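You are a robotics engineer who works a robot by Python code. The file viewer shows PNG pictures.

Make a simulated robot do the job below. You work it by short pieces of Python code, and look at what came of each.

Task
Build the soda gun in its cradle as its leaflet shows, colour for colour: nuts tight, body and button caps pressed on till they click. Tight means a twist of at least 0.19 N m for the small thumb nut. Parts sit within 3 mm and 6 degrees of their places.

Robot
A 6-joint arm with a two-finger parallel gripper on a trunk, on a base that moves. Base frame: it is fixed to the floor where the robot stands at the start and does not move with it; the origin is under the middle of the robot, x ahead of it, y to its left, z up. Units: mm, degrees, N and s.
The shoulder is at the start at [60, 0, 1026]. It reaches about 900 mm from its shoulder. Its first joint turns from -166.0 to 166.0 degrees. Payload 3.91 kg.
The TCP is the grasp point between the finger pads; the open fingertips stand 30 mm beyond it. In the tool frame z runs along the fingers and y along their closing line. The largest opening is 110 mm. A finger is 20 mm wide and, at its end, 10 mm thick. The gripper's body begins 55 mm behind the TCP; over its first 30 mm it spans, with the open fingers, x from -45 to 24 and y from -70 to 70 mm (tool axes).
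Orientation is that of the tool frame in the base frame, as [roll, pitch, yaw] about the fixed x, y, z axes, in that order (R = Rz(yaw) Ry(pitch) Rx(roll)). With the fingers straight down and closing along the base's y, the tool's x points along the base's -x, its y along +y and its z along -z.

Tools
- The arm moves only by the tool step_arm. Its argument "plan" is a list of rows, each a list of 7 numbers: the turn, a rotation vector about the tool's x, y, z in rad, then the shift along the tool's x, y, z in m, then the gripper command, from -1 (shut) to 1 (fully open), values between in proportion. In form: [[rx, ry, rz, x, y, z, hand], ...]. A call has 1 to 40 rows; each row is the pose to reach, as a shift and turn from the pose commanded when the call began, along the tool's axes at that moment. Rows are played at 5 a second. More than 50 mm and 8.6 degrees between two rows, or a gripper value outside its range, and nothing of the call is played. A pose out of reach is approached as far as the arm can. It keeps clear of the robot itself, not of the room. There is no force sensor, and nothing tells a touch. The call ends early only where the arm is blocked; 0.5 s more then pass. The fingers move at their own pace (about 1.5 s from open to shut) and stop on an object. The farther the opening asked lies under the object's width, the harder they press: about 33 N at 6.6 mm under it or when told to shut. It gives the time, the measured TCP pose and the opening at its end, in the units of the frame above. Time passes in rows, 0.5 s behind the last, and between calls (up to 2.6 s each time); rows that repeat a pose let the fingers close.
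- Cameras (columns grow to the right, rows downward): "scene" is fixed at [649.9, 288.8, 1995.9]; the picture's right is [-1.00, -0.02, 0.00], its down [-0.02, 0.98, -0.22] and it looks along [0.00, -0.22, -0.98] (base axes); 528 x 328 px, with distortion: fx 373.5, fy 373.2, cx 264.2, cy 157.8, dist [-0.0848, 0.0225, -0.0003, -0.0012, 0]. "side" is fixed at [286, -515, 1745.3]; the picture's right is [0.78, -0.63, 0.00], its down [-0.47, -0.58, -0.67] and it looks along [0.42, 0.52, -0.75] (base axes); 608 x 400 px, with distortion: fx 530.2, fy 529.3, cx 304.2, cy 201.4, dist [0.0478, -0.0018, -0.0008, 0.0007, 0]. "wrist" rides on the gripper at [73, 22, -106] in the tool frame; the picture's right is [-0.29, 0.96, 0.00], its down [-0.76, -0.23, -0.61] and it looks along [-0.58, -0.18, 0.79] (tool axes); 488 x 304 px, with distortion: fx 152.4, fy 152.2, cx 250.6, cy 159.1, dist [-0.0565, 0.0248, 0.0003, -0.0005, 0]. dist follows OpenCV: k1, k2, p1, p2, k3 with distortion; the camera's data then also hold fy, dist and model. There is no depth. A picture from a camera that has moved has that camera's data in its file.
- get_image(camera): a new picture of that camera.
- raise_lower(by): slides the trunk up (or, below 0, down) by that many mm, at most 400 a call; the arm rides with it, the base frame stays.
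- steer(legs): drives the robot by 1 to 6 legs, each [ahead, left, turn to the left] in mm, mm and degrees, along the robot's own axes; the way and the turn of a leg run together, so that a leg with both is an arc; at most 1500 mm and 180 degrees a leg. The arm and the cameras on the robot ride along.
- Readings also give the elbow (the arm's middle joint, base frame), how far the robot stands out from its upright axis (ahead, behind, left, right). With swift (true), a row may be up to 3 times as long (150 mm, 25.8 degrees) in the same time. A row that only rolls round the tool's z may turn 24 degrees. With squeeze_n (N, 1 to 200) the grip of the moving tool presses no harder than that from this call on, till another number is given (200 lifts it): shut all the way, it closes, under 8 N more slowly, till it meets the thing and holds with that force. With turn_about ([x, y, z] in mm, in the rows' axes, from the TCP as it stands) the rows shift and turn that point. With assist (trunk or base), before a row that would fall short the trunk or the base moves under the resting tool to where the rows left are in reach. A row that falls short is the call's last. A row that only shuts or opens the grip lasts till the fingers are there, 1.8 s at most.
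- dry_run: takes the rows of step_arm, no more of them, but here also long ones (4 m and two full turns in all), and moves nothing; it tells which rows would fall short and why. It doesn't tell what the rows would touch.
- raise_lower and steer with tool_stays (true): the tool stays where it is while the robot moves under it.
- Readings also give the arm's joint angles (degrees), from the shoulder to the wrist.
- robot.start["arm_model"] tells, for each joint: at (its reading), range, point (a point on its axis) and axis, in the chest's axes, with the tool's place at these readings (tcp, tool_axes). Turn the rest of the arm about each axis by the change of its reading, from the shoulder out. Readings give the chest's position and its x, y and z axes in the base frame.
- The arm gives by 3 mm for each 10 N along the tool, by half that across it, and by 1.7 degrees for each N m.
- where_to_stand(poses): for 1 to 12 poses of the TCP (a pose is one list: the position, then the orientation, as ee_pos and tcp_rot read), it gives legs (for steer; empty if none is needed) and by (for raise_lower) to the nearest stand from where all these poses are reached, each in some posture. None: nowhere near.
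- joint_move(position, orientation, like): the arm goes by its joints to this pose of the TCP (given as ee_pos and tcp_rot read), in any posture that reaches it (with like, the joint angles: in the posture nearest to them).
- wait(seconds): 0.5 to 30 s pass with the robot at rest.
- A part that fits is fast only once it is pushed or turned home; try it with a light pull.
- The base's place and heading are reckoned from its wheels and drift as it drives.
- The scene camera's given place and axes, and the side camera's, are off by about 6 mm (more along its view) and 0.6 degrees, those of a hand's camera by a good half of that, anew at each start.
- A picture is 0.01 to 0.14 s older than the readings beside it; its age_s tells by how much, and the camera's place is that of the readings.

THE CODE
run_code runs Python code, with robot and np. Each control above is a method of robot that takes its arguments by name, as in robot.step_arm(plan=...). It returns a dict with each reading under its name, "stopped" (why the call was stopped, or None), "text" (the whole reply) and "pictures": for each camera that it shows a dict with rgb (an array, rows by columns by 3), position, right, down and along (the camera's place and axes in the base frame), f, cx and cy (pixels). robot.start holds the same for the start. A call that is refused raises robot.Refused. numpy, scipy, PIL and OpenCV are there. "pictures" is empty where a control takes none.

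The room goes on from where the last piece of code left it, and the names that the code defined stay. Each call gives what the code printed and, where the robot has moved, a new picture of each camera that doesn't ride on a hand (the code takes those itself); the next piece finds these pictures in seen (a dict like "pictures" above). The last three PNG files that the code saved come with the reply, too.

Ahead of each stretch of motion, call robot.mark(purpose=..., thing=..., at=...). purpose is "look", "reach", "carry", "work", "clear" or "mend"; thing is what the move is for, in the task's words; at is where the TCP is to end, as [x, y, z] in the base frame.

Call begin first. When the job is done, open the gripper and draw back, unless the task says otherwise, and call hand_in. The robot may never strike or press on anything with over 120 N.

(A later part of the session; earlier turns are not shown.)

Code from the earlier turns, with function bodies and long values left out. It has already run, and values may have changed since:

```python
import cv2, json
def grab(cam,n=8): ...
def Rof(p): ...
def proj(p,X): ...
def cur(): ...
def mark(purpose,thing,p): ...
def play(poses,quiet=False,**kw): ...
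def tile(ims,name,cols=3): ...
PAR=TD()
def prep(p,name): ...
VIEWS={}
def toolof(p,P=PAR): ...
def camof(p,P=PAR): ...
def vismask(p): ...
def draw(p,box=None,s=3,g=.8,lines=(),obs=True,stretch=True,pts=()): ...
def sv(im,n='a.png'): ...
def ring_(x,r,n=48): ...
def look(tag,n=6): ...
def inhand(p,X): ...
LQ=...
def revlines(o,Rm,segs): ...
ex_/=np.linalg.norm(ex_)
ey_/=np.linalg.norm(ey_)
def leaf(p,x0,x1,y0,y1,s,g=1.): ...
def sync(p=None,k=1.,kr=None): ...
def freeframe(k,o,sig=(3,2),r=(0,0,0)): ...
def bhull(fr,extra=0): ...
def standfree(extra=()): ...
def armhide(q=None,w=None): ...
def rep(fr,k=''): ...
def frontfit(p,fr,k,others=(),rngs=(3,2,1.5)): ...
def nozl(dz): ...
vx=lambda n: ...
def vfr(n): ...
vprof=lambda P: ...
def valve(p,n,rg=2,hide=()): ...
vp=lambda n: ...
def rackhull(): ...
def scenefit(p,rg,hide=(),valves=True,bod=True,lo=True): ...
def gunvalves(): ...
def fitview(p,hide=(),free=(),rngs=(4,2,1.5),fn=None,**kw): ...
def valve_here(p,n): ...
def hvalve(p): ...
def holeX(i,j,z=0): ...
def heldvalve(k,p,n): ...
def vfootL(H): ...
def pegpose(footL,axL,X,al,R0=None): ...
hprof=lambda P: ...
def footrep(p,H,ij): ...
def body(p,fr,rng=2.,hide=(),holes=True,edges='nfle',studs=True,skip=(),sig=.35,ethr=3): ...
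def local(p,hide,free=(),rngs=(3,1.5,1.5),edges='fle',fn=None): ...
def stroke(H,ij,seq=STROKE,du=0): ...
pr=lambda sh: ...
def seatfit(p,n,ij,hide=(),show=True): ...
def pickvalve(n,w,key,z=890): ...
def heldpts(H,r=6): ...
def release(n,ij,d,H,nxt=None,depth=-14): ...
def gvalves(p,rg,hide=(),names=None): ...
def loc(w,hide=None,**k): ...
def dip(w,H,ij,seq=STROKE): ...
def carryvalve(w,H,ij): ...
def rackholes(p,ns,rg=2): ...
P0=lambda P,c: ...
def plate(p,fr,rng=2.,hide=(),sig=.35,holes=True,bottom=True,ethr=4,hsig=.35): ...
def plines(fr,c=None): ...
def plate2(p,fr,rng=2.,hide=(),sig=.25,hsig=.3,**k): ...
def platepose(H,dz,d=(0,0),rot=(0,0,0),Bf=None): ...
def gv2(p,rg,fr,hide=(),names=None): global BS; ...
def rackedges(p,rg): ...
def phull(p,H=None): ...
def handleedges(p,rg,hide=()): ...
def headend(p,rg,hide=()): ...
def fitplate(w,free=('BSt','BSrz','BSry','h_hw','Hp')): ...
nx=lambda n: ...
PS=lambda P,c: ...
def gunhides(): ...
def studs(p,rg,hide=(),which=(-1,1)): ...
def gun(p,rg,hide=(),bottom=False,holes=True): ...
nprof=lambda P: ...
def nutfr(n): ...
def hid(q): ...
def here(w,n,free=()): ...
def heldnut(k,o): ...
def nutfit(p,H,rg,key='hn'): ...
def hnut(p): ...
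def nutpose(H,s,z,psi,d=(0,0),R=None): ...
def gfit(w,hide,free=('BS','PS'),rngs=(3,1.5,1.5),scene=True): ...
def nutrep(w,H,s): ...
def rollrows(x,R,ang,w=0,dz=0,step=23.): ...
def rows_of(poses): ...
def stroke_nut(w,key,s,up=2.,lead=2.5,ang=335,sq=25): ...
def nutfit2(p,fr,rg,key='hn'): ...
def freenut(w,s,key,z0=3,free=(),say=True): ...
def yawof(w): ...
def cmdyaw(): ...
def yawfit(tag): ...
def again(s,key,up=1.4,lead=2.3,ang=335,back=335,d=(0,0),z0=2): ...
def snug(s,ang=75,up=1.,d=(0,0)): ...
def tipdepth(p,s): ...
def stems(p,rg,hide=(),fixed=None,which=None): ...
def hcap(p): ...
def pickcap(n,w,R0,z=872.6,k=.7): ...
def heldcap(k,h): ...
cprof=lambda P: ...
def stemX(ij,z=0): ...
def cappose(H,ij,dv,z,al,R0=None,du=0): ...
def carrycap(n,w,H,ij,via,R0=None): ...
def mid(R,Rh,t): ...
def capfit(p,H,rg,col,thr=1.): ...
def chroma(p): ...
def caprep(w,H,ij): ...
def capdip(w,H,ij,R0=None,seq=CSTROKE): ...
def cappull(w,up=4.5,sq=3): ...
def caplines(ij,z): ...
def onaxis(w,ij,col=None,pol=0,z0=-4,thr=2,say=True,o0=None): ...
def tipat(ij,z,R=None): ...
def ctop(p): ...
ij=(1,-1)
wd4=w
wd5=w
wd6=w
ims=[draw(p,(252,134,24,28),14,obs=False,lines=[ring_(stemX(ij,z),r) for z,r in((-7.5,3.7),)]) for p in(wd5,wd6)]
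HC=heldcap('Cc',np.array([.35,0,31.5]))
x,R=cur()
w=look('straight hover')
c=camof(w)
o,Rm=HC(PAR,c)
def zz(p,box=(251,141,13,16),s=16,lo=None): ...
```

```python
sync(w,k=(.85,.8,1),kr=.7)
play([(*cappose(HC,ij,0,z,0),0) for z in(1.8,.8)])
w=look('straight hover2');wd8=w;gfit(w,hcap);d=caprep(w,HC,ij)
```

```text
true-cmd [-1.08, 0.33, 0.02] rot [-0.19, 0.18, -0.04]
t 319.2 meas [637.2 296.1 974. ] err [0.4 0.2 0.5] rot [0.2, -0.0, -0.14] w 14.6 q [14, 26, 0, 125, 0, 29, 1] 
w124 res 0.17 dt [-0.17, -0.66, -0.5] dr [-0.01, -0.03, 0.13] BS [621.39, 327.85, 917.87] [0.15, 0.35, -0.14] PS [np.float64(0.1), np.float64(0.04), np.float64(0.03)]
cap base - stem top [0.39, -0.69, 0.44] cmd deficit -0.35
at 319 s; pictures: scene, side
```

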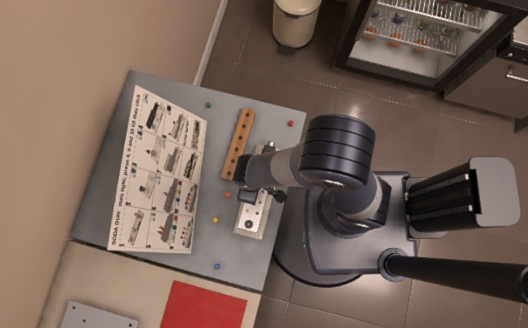

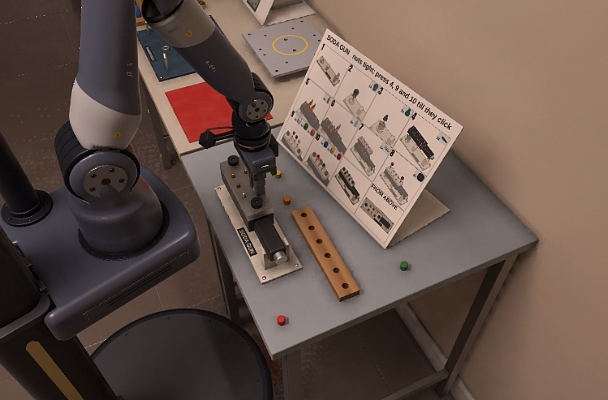

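```python
sync(w,k=(.6,.7,.6),kr=.3)
play([(*cappose(HC,ij,0,z,0),0) for z in(.3,-1,-2.5)])
w=look('straight 1');wd9=w;gfit(w,hcap);d=caprep(w,HC,ij)
play([(*cappose(HC,ij,0,z,0),0) for z in(-4,-6)])
w=look('straight 2');wd10=w;gfit(w,hcap);d=caprep(w,HC,ij)
tile([zz(p) for p in(wd8,wd9,wd10)],'a.png',3)
```

```text
true-cmd [0.39, -0.77, -0.35] rot [0.21, -0.03, 0.06]
t 320.0 meas [637.6 296.9 970.3] err [0.8 1.  0.1] rot [0.2, -0.0, -0.14] w 14.6 q [14, 26, 0, 125, 0, 28, 1] 
w125 res 0.19 dt [-0.23, -1.21, 0.65] dr [0.0, -0.04, 0.09] BS [621.35, 327.9, 917.89] [0.18, 0.42, -0.16] PS [np.float64(0.09), np.float64(0.05), np.float64(0.02)]
cap base - stem top [0.39, -0.64, -1.24] cmd deficit 1.25
t 320.5 meas [636.6 297.2 970.2] err [-0.2  1.2  3.5] rot [0.2, -0.0, -0.14] w 14.6 q [14, 26, 0, 125, 0, 28, 1] 
w126 res 0.19 dt [-0.48, -1.36, -0.33] dr [0.01, -0.05, 0.11] BS [621.29, 327.87, 917.93] [0.19, 0.48, -0.12] PS [np.float64(0.07), np.float64(0.04), np.float64(0.03)]
cap base - stem top [0.07, -0.25, -2.77] cmd deficit 3.25
at 321 s; pictures: scene, side, a.png
```

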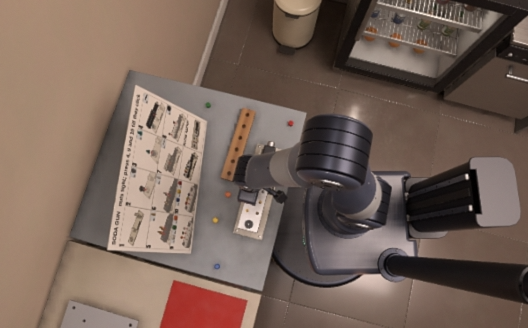

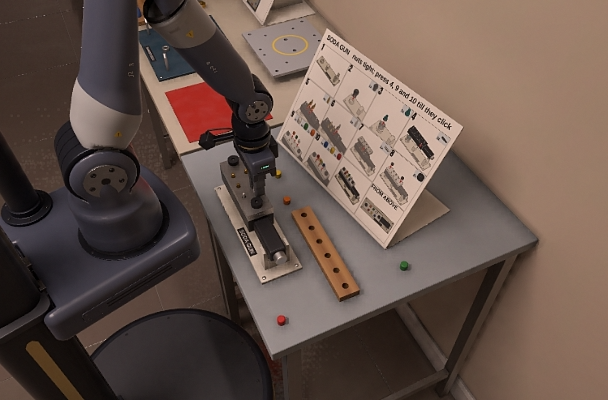

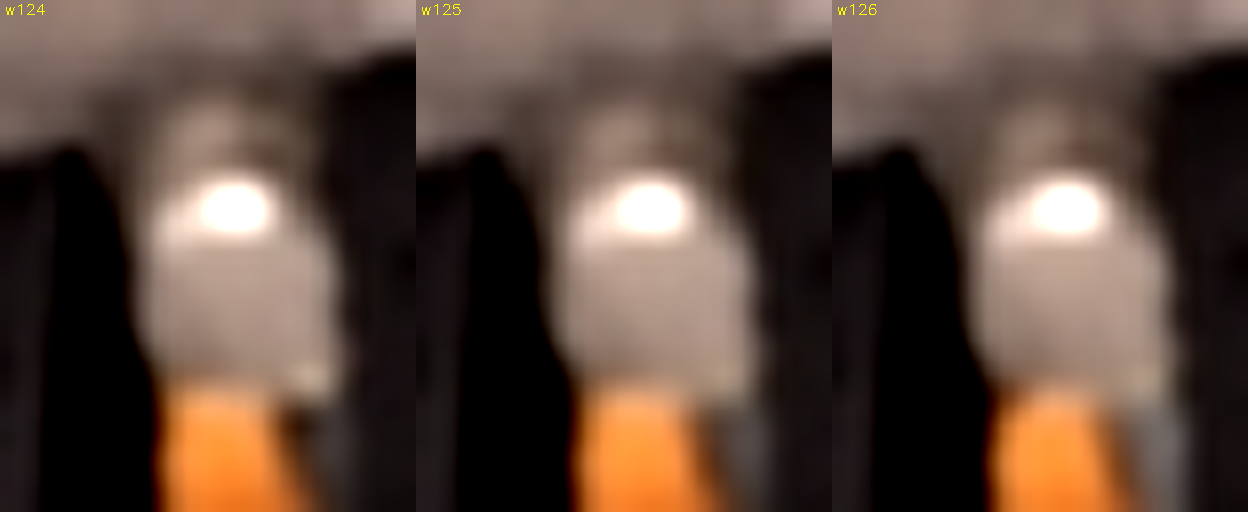

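```python
mark('work','white button cap',cappose(HC,ij,0,-4.5,0)[0])
play([(*cappose(HC,ij,0,z,0),0) for z in(-7.5,-9)])
w=look('straight 3');wd11=w;gfit(w,hcap);d=caprep(w,HC,ij)
play([(*cappose(HC,ij,0,z,0),0) for z in(-11,-13)])
w=look('straight 4');wd12=w;gfit(w,hcap);d=caprep(w,HC,ij)
tile([zz(p) for p in(wd10,wd11,wd12)],'a.png',3)
```

```text
t 321.1 meas [636.5 297.6 970.1] err [-0.2  1.6  6.4] rot [0.2, -0.1, -0.14] w 14.6 q [14, 26, 0, 125, 0, 28, 1] 
w127 res 0.19 dt [-0.51, -1.48, -0.34] dr [-0.03, -0.06, 0.13] BS [621.35, 327.87, 917.93] [0.23, 0.49, -0.13] PS [np.float64(0.09), np.float64(0.05), np.float64(0.03)]
cap base - stem top [0.01, 0.01, -2.85] cmd deficit 6.12
t 321.8 meas [637.6 297.1 968.3] err [0.8 1.1 8.6] rot [0.4, -0.2, -0.14] w 14.9 q [14, 27, 0, 125, 1, 28, 0] 
w128 res 0.19 dt [-0.22, -1.53, 0.7] dr [-0.1, -0.04, 0.11] BS [621.37, 327.75, 917.92] [0.18, 0.4, -0.13] PS [np.float64(0.09), np.float64(0.01), np.float64(0.03)]
cap base - stem top [0.39, 0.06, -4.2] cmd deficit 8.84
at 322 s; pictures: scene, side, a.png
```

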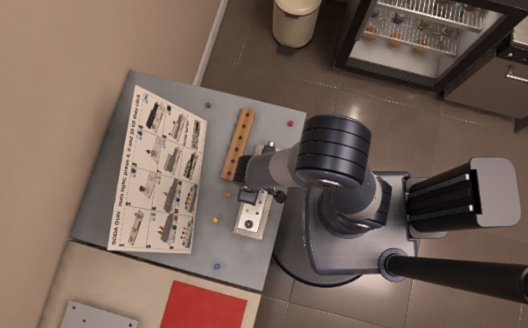

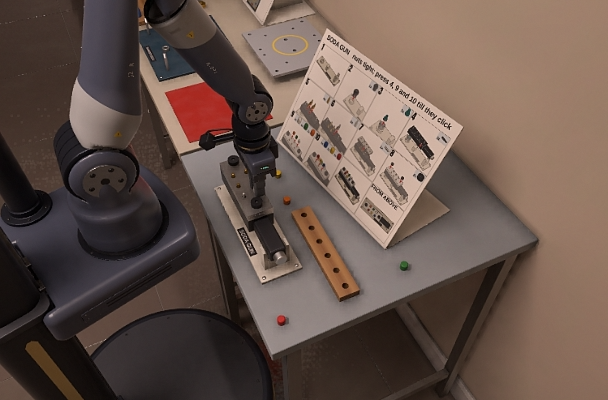

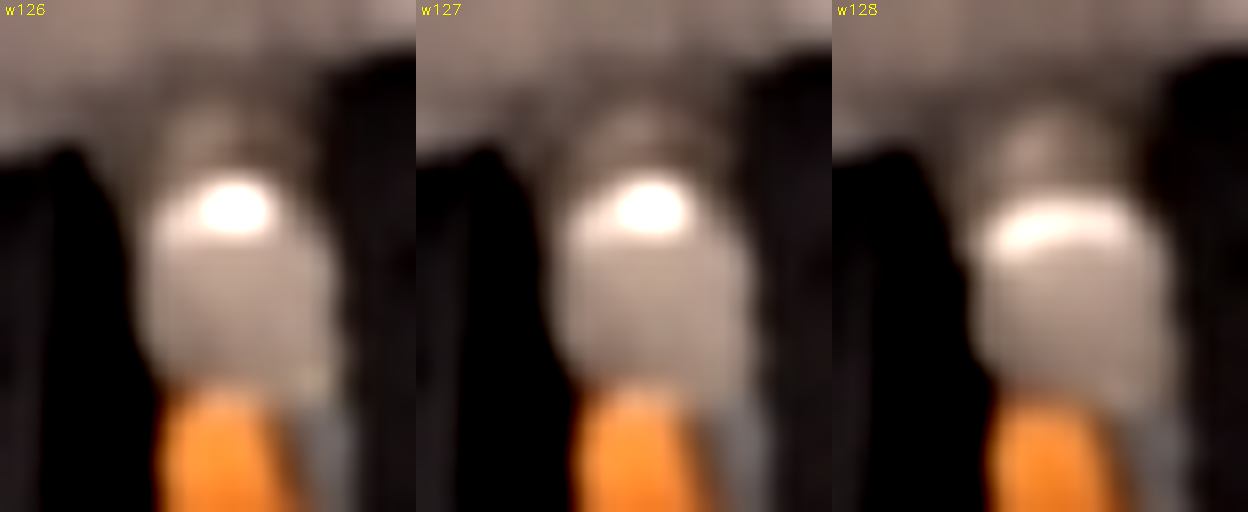

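```python
w=wd12;x,R=cur();dz=toolof(w)[0][2]-x[2]
play([(x+[0,0,dz*.6],R,0),(x+[-.2,0,dz-.3],R,0)],quiet=True)
play([(x+[-.2,0,dz-.3],R,0)],squeeze_n=2)
w=look('soft');wd13=w;gfit(w,hcap);caprep(w,HC,ij)
play([(x+[-.2,0,dz+z],R,0) for z in(2,4)])
w=look('pull');wd14=w;gfit(w,hcap);caprep(w,HC,ij)
tile([zz(p) for p in(wd12,wd13,wd14)],'a.png',3)
```

```text
t 323.3 meas [638.  296.8 970.4] err [1.4 0.8 2.2] rot [0.2, 0.2, -0.04] w 15.3 q [14, 26, 0, 126, 0, 28, 1] 
w129 res 0.18 dt [-0.39, -1.63, -0.65] dr [0.02, -0.06, 0.03] BS [621.34, 327.88, 917.97] [0.2, 0.45, -0.15] PS [np.float64(0.08), np.float64(0.05), np.float64(0.03)]
cap base - stem top [0.28, 0.18, -3.64] cmd deficit 0.88
t 324.1 meas [636.2 297.4 974.5] err [-0.4  1.4  2. ] rot [0.2, 0.2, -0.04] w 15.3 q [14, 26, 0, 125, 0, 29, 1] 
w130 res 0.17 dt [-0.42, -1.22, -0.91] dr [-0.03, -0.03, 0.04] BS [621.37, 327.84, 917.87] [0.18, 0.39, -0.08] PS [np.float64(0.09), np.float64(0.04), np.float64(0.05)]
cap base - stem top [-1.1, -0.07, 1.03] cmd deficit 1.18
at 324 s; pictures: scene, side, a.png
```

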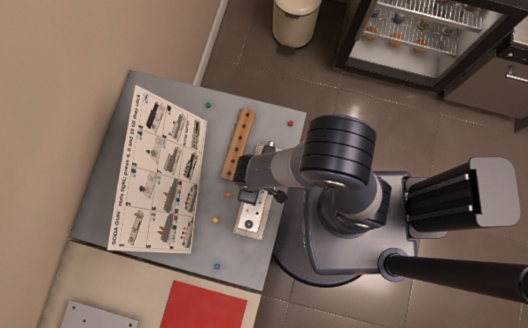

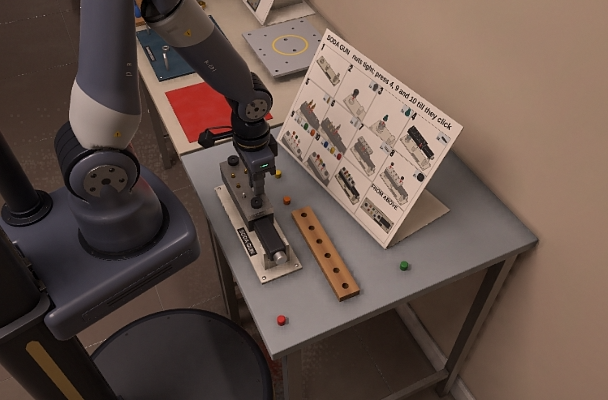

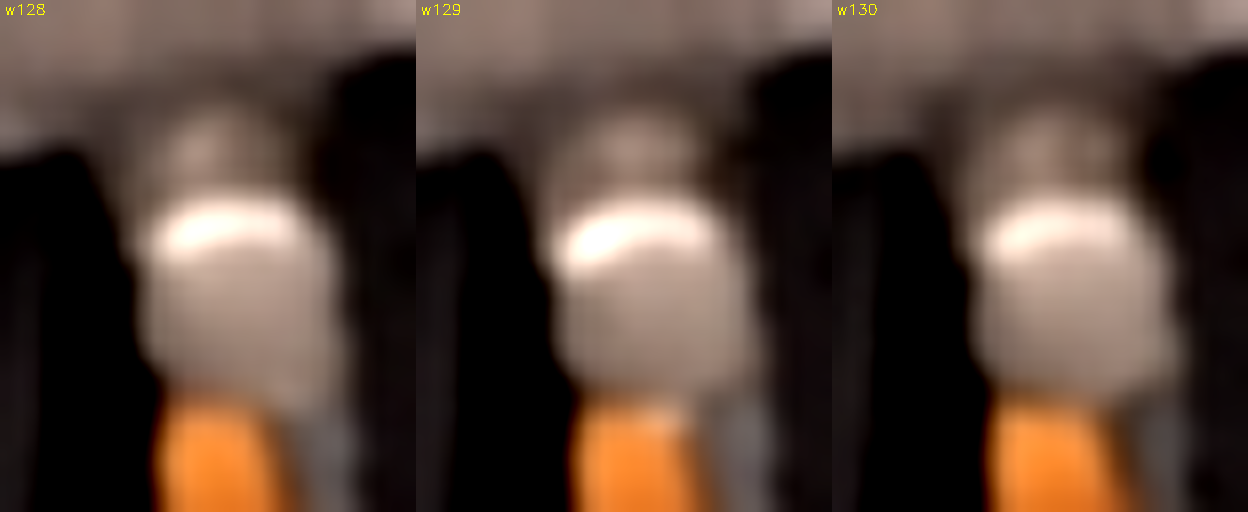

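```python
sync(wd14,k=1,kr=.5)
mark('mend','white button cap',cappose(HC,ij,0,28,0)[0])
play([(*cappose(HC,ij,0,z,0),0) for z in(6,18,28)],squeeze_n=200)
w=look('clear',10);wd15=w;gfit(w,hcap);D=prep(grab('side',10),'D75')
L=[ring_(stemX(a,z),2.5) for a in((1,-1),(-1,-1),(1,0)) for z in(0,)]
tile([draw(w,(252,112,44,36),10,obs=False),draw(w,(252,112,44,36),10,obs=False,lines=L)],'a.png',2)
tile([draw(VIEWS[n],(holeX(0,-1,20),18,16),24,obs=False) for n in('D71','D75')],'b.png',2)
```

```text
true-cmd [-0.74, -0.22, 1.18] rot [0.19, 0.09, 0.05]
t 325.0 meas [ 637.4  294.9 1000.6] err [ 0.3 -1.  -0.1] rot [0.2, 0.2, -0.04] w 14.7 q [14, 20, 0, 124, 0, 36, 1] 
w131 res 0.16 dt [0.62, -0.91, 0.41] dr [-0.01, -0.07, 0.1] BS [621.45, 327.86, 917.85] [0.16, 0.42, -0.11] PS [np.float64(0.11), np.float64(0.04), np.float64(0.04)]
at 325 s; pictures: scene, side, a.png, b.png
```

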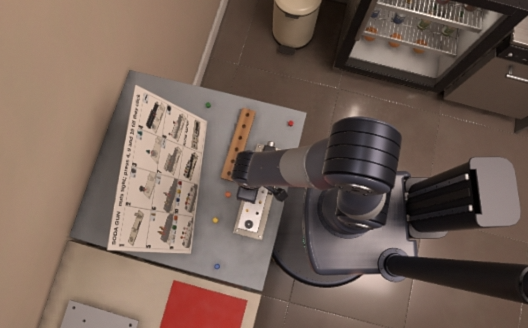

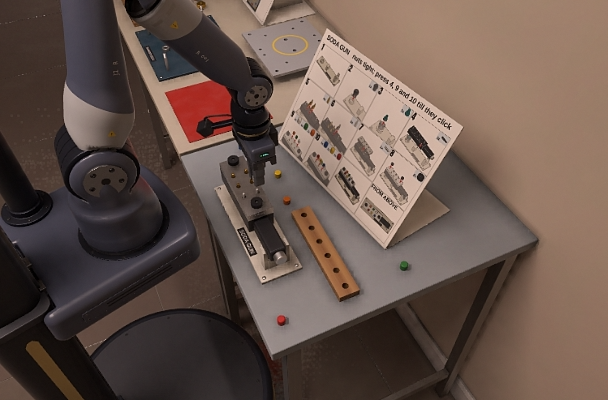

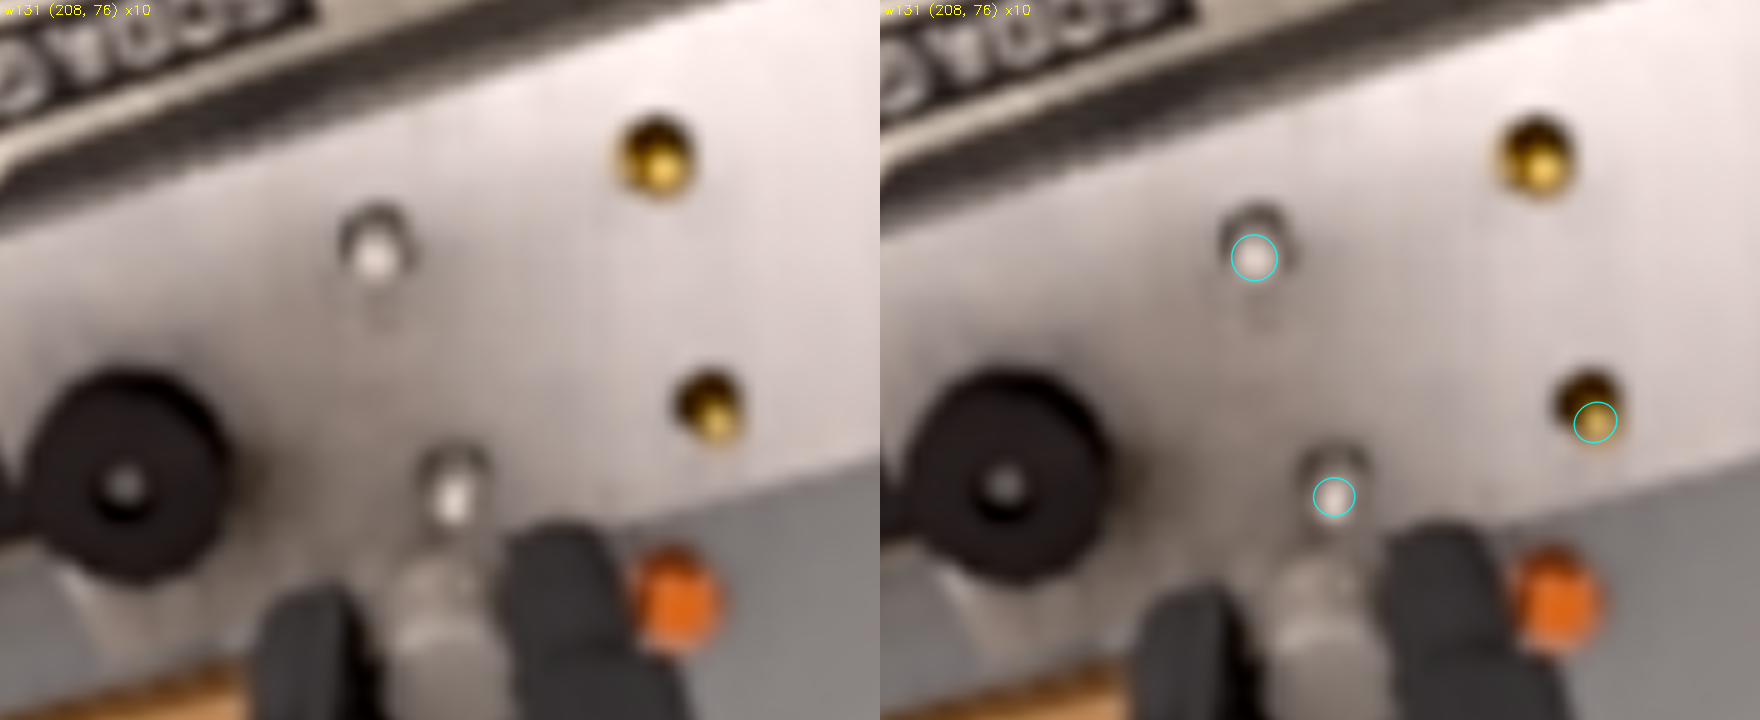

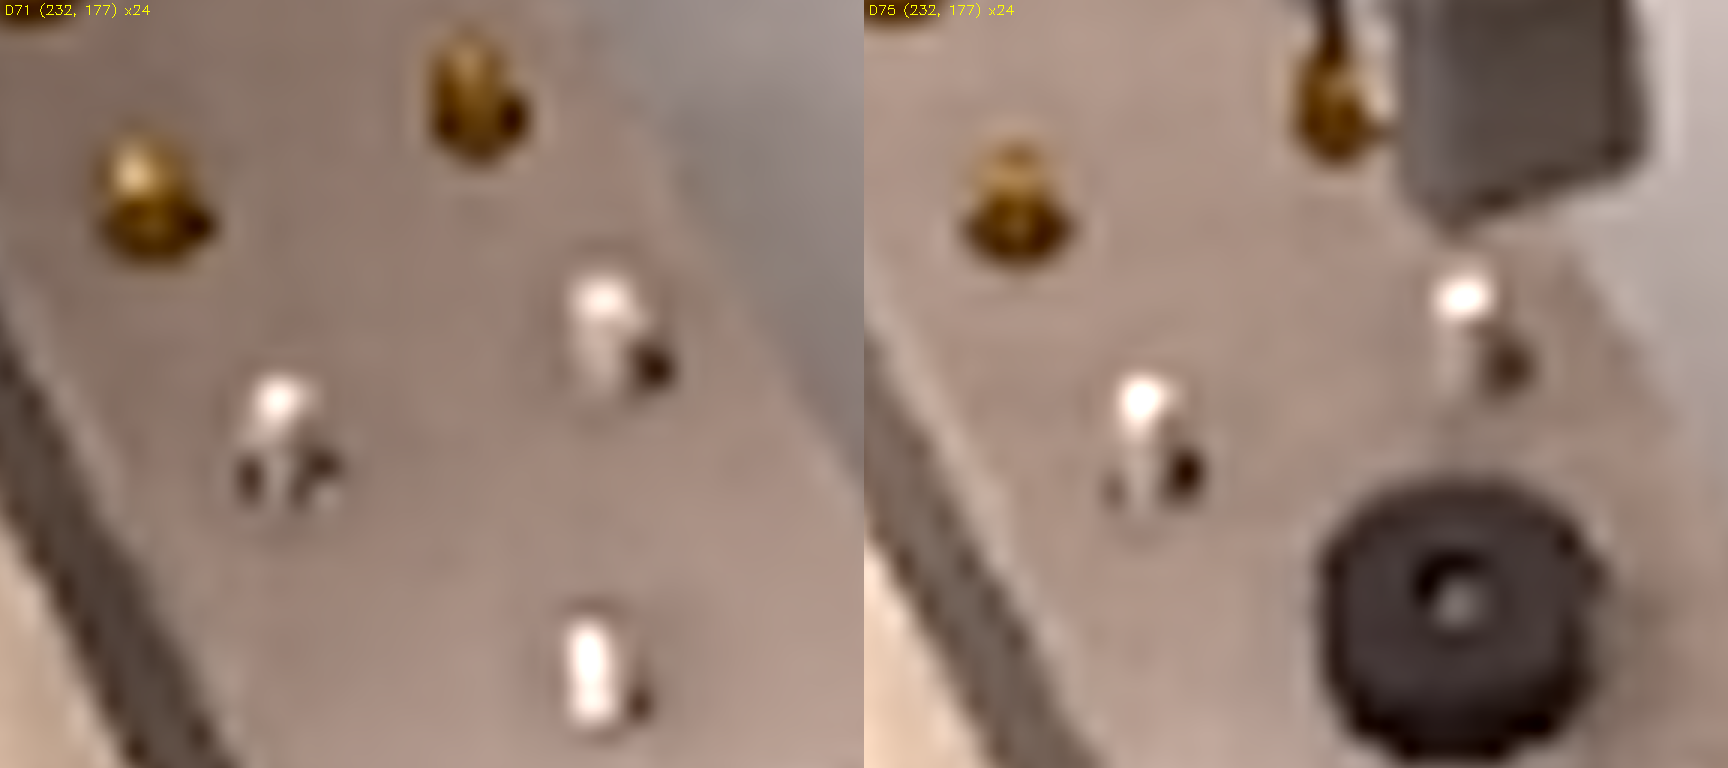

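```python
print(LQ,ex_,ey_)
D=VIEWS['D75'];W_=np.linalg.norm(LQ[1]-LQ[0]);print(W_)
im=leaf(VIEWS['D66'] if False else VIEWS['D61'],0,425,0,305,3);sv(im,'a.png')
def leafview(x,y):
    X=LQ[0]+x*ex_+y*ey_;out=[]
    for n,p in VIEWS.items():
        if 'tm' not in p: continue
        c=camof(p);cc=Rof(c)@(X-c['position'])
        if cc[2]<10 or np.hypot(cc[0],cc[1])>1.8*cc[2]: continue
        u=proj(c,[X,X+ex_,X+ey_]);H,W=p['f64'].shape[:2]
        if not(5<u[0,0]<W-5 and 5<u[0,1]<H-5): continue
        if 'mask' not in p: p['mask']=vismask(p)
        if not p['mask'][int(u[0,1]),int(u[0,0])]: continue
        out.append((round(np.sqrt(abs(np.cross(u[1]-u[0],u[2]-u[0]))),2),n))
    return sorted(out)[::-1][:10]
for nm,xy in(('9',(55,250)),('10',(160,250)),('11',(262,250)),('12',(365,250))): print(nm,leafview(*xy))
```

```text
[[ 920.   545.4 1107.3]
 [ 990.5  132.6 1106.3]
 [ 843.8  106.3  845.8]
 [ 772.4  522.6  846. ]] [ 0.2 -1.  -0. ] [-0.5 -0.1 -0.9]
418.83660471822805
9 [(np.float64(1.62), 'w22'), (np.float64(1.51), 'w21'), (np.float64(1.07), 'w42'), (np.float64(1.02), 'w20'), (np.float64(0.96), 'w99'), (np.float64(0.9), 'w98'), (np.float64(0.56), 'w25'), (np.float64(0.48), 'w35'), (np.float64(0.48), 'w28'), (np.float64(0.47), 'w36')]
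10 [(np.float64(1.68), 'w21'), (np.float64(1.64), 'w99'), (np.float64(1.5), 'w98'), (np.float64(1.47), 'w39'), (np.float64(1.46), 'w41'), (np.float64(1.45), 'w40'), (np.float64(1.45), 'w38'), (np.float64(1.17), 'w49'), (np.float64(1.07), 'w20'), (np.float64(1.05), 'w52')]
11 [(np.float64(1.15), 'w57'), (np.float64(1.09), 'w75'), (np.float64(1.08), 'w74'), (np.float64(1.0), 'w65'), (np.float64(0.99), 'w73'), (np.float64(0.98), 'w28'), (np.float64(0.95), 'w72'), (np.float64(0.91), 'w71'), (np.float64(0.89), 'w56'), (np.float64(0.88), 'w36')]
12 [(np.float64(1.18), 'w29'), (np.float64(0.54), 'w97'), (np.float64(0.48), 'w96'), (np.float64(0.44), 'w85'), (np.float64(0.36), 'w27'), (np.float64(0.35), 'w41'), (np.float64(0.35), 'w40'), (np.float64(0.35), 'w39'), (np.float64(0.35), 'w38'), (np.float64(0.31), 'w37')]
at 325 s; pictures: a.png
```

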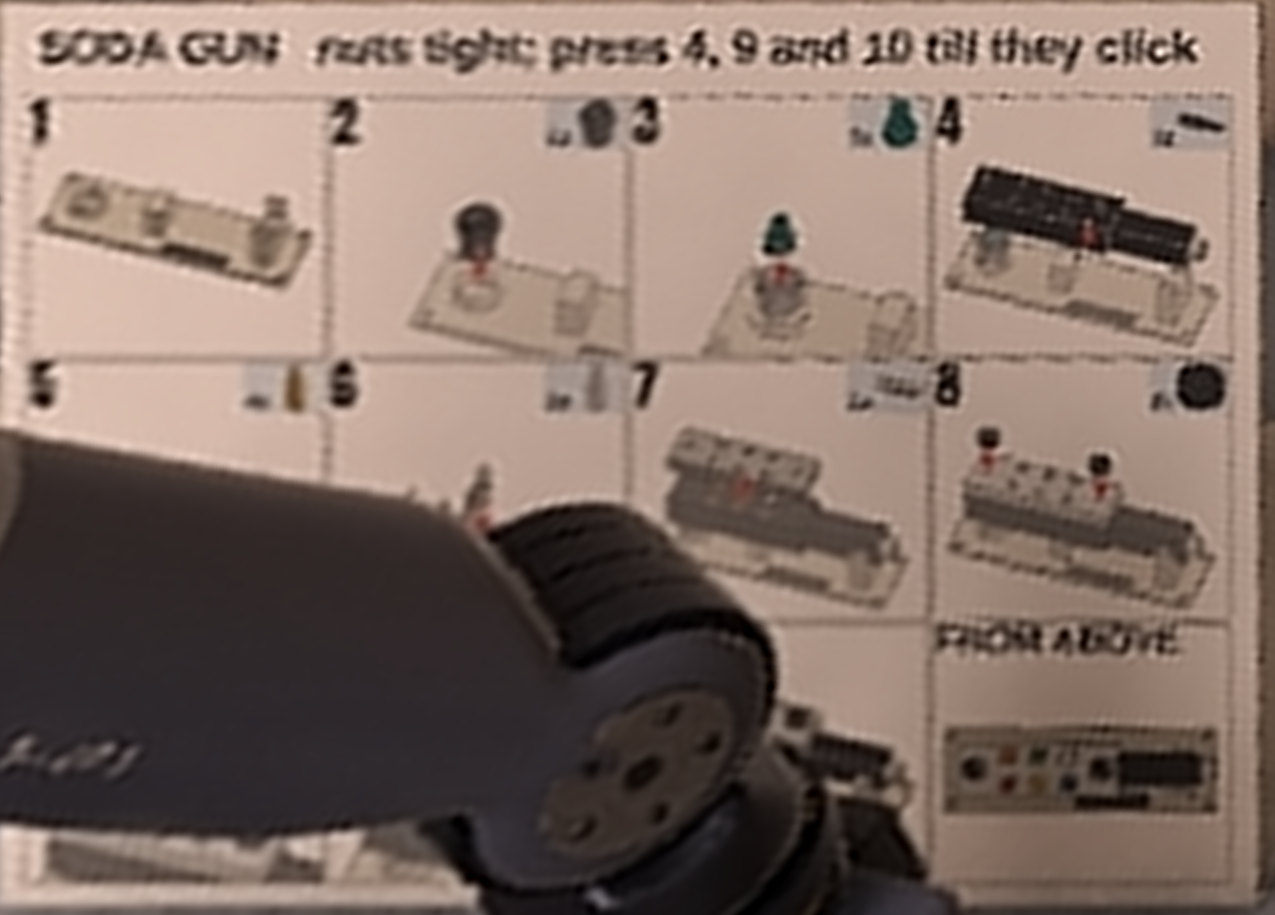

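```python
tile([leaf(VIEWS[n],208,312,205,295,9) for n in('w75','w74','w57','w28')],'a.png',2)
tile([leaf(VIEWS[n],108,212,205,295,9) for n in('w21','w99','w39','w49')],'b.png',2)
tile([leaf(VIEWS[n],8,112,205,295,9) for n in('w22','w21','w42','w99')],'c.png',2)
```

```text
at 325 s; pictures: a.png, b.png, c.png
```

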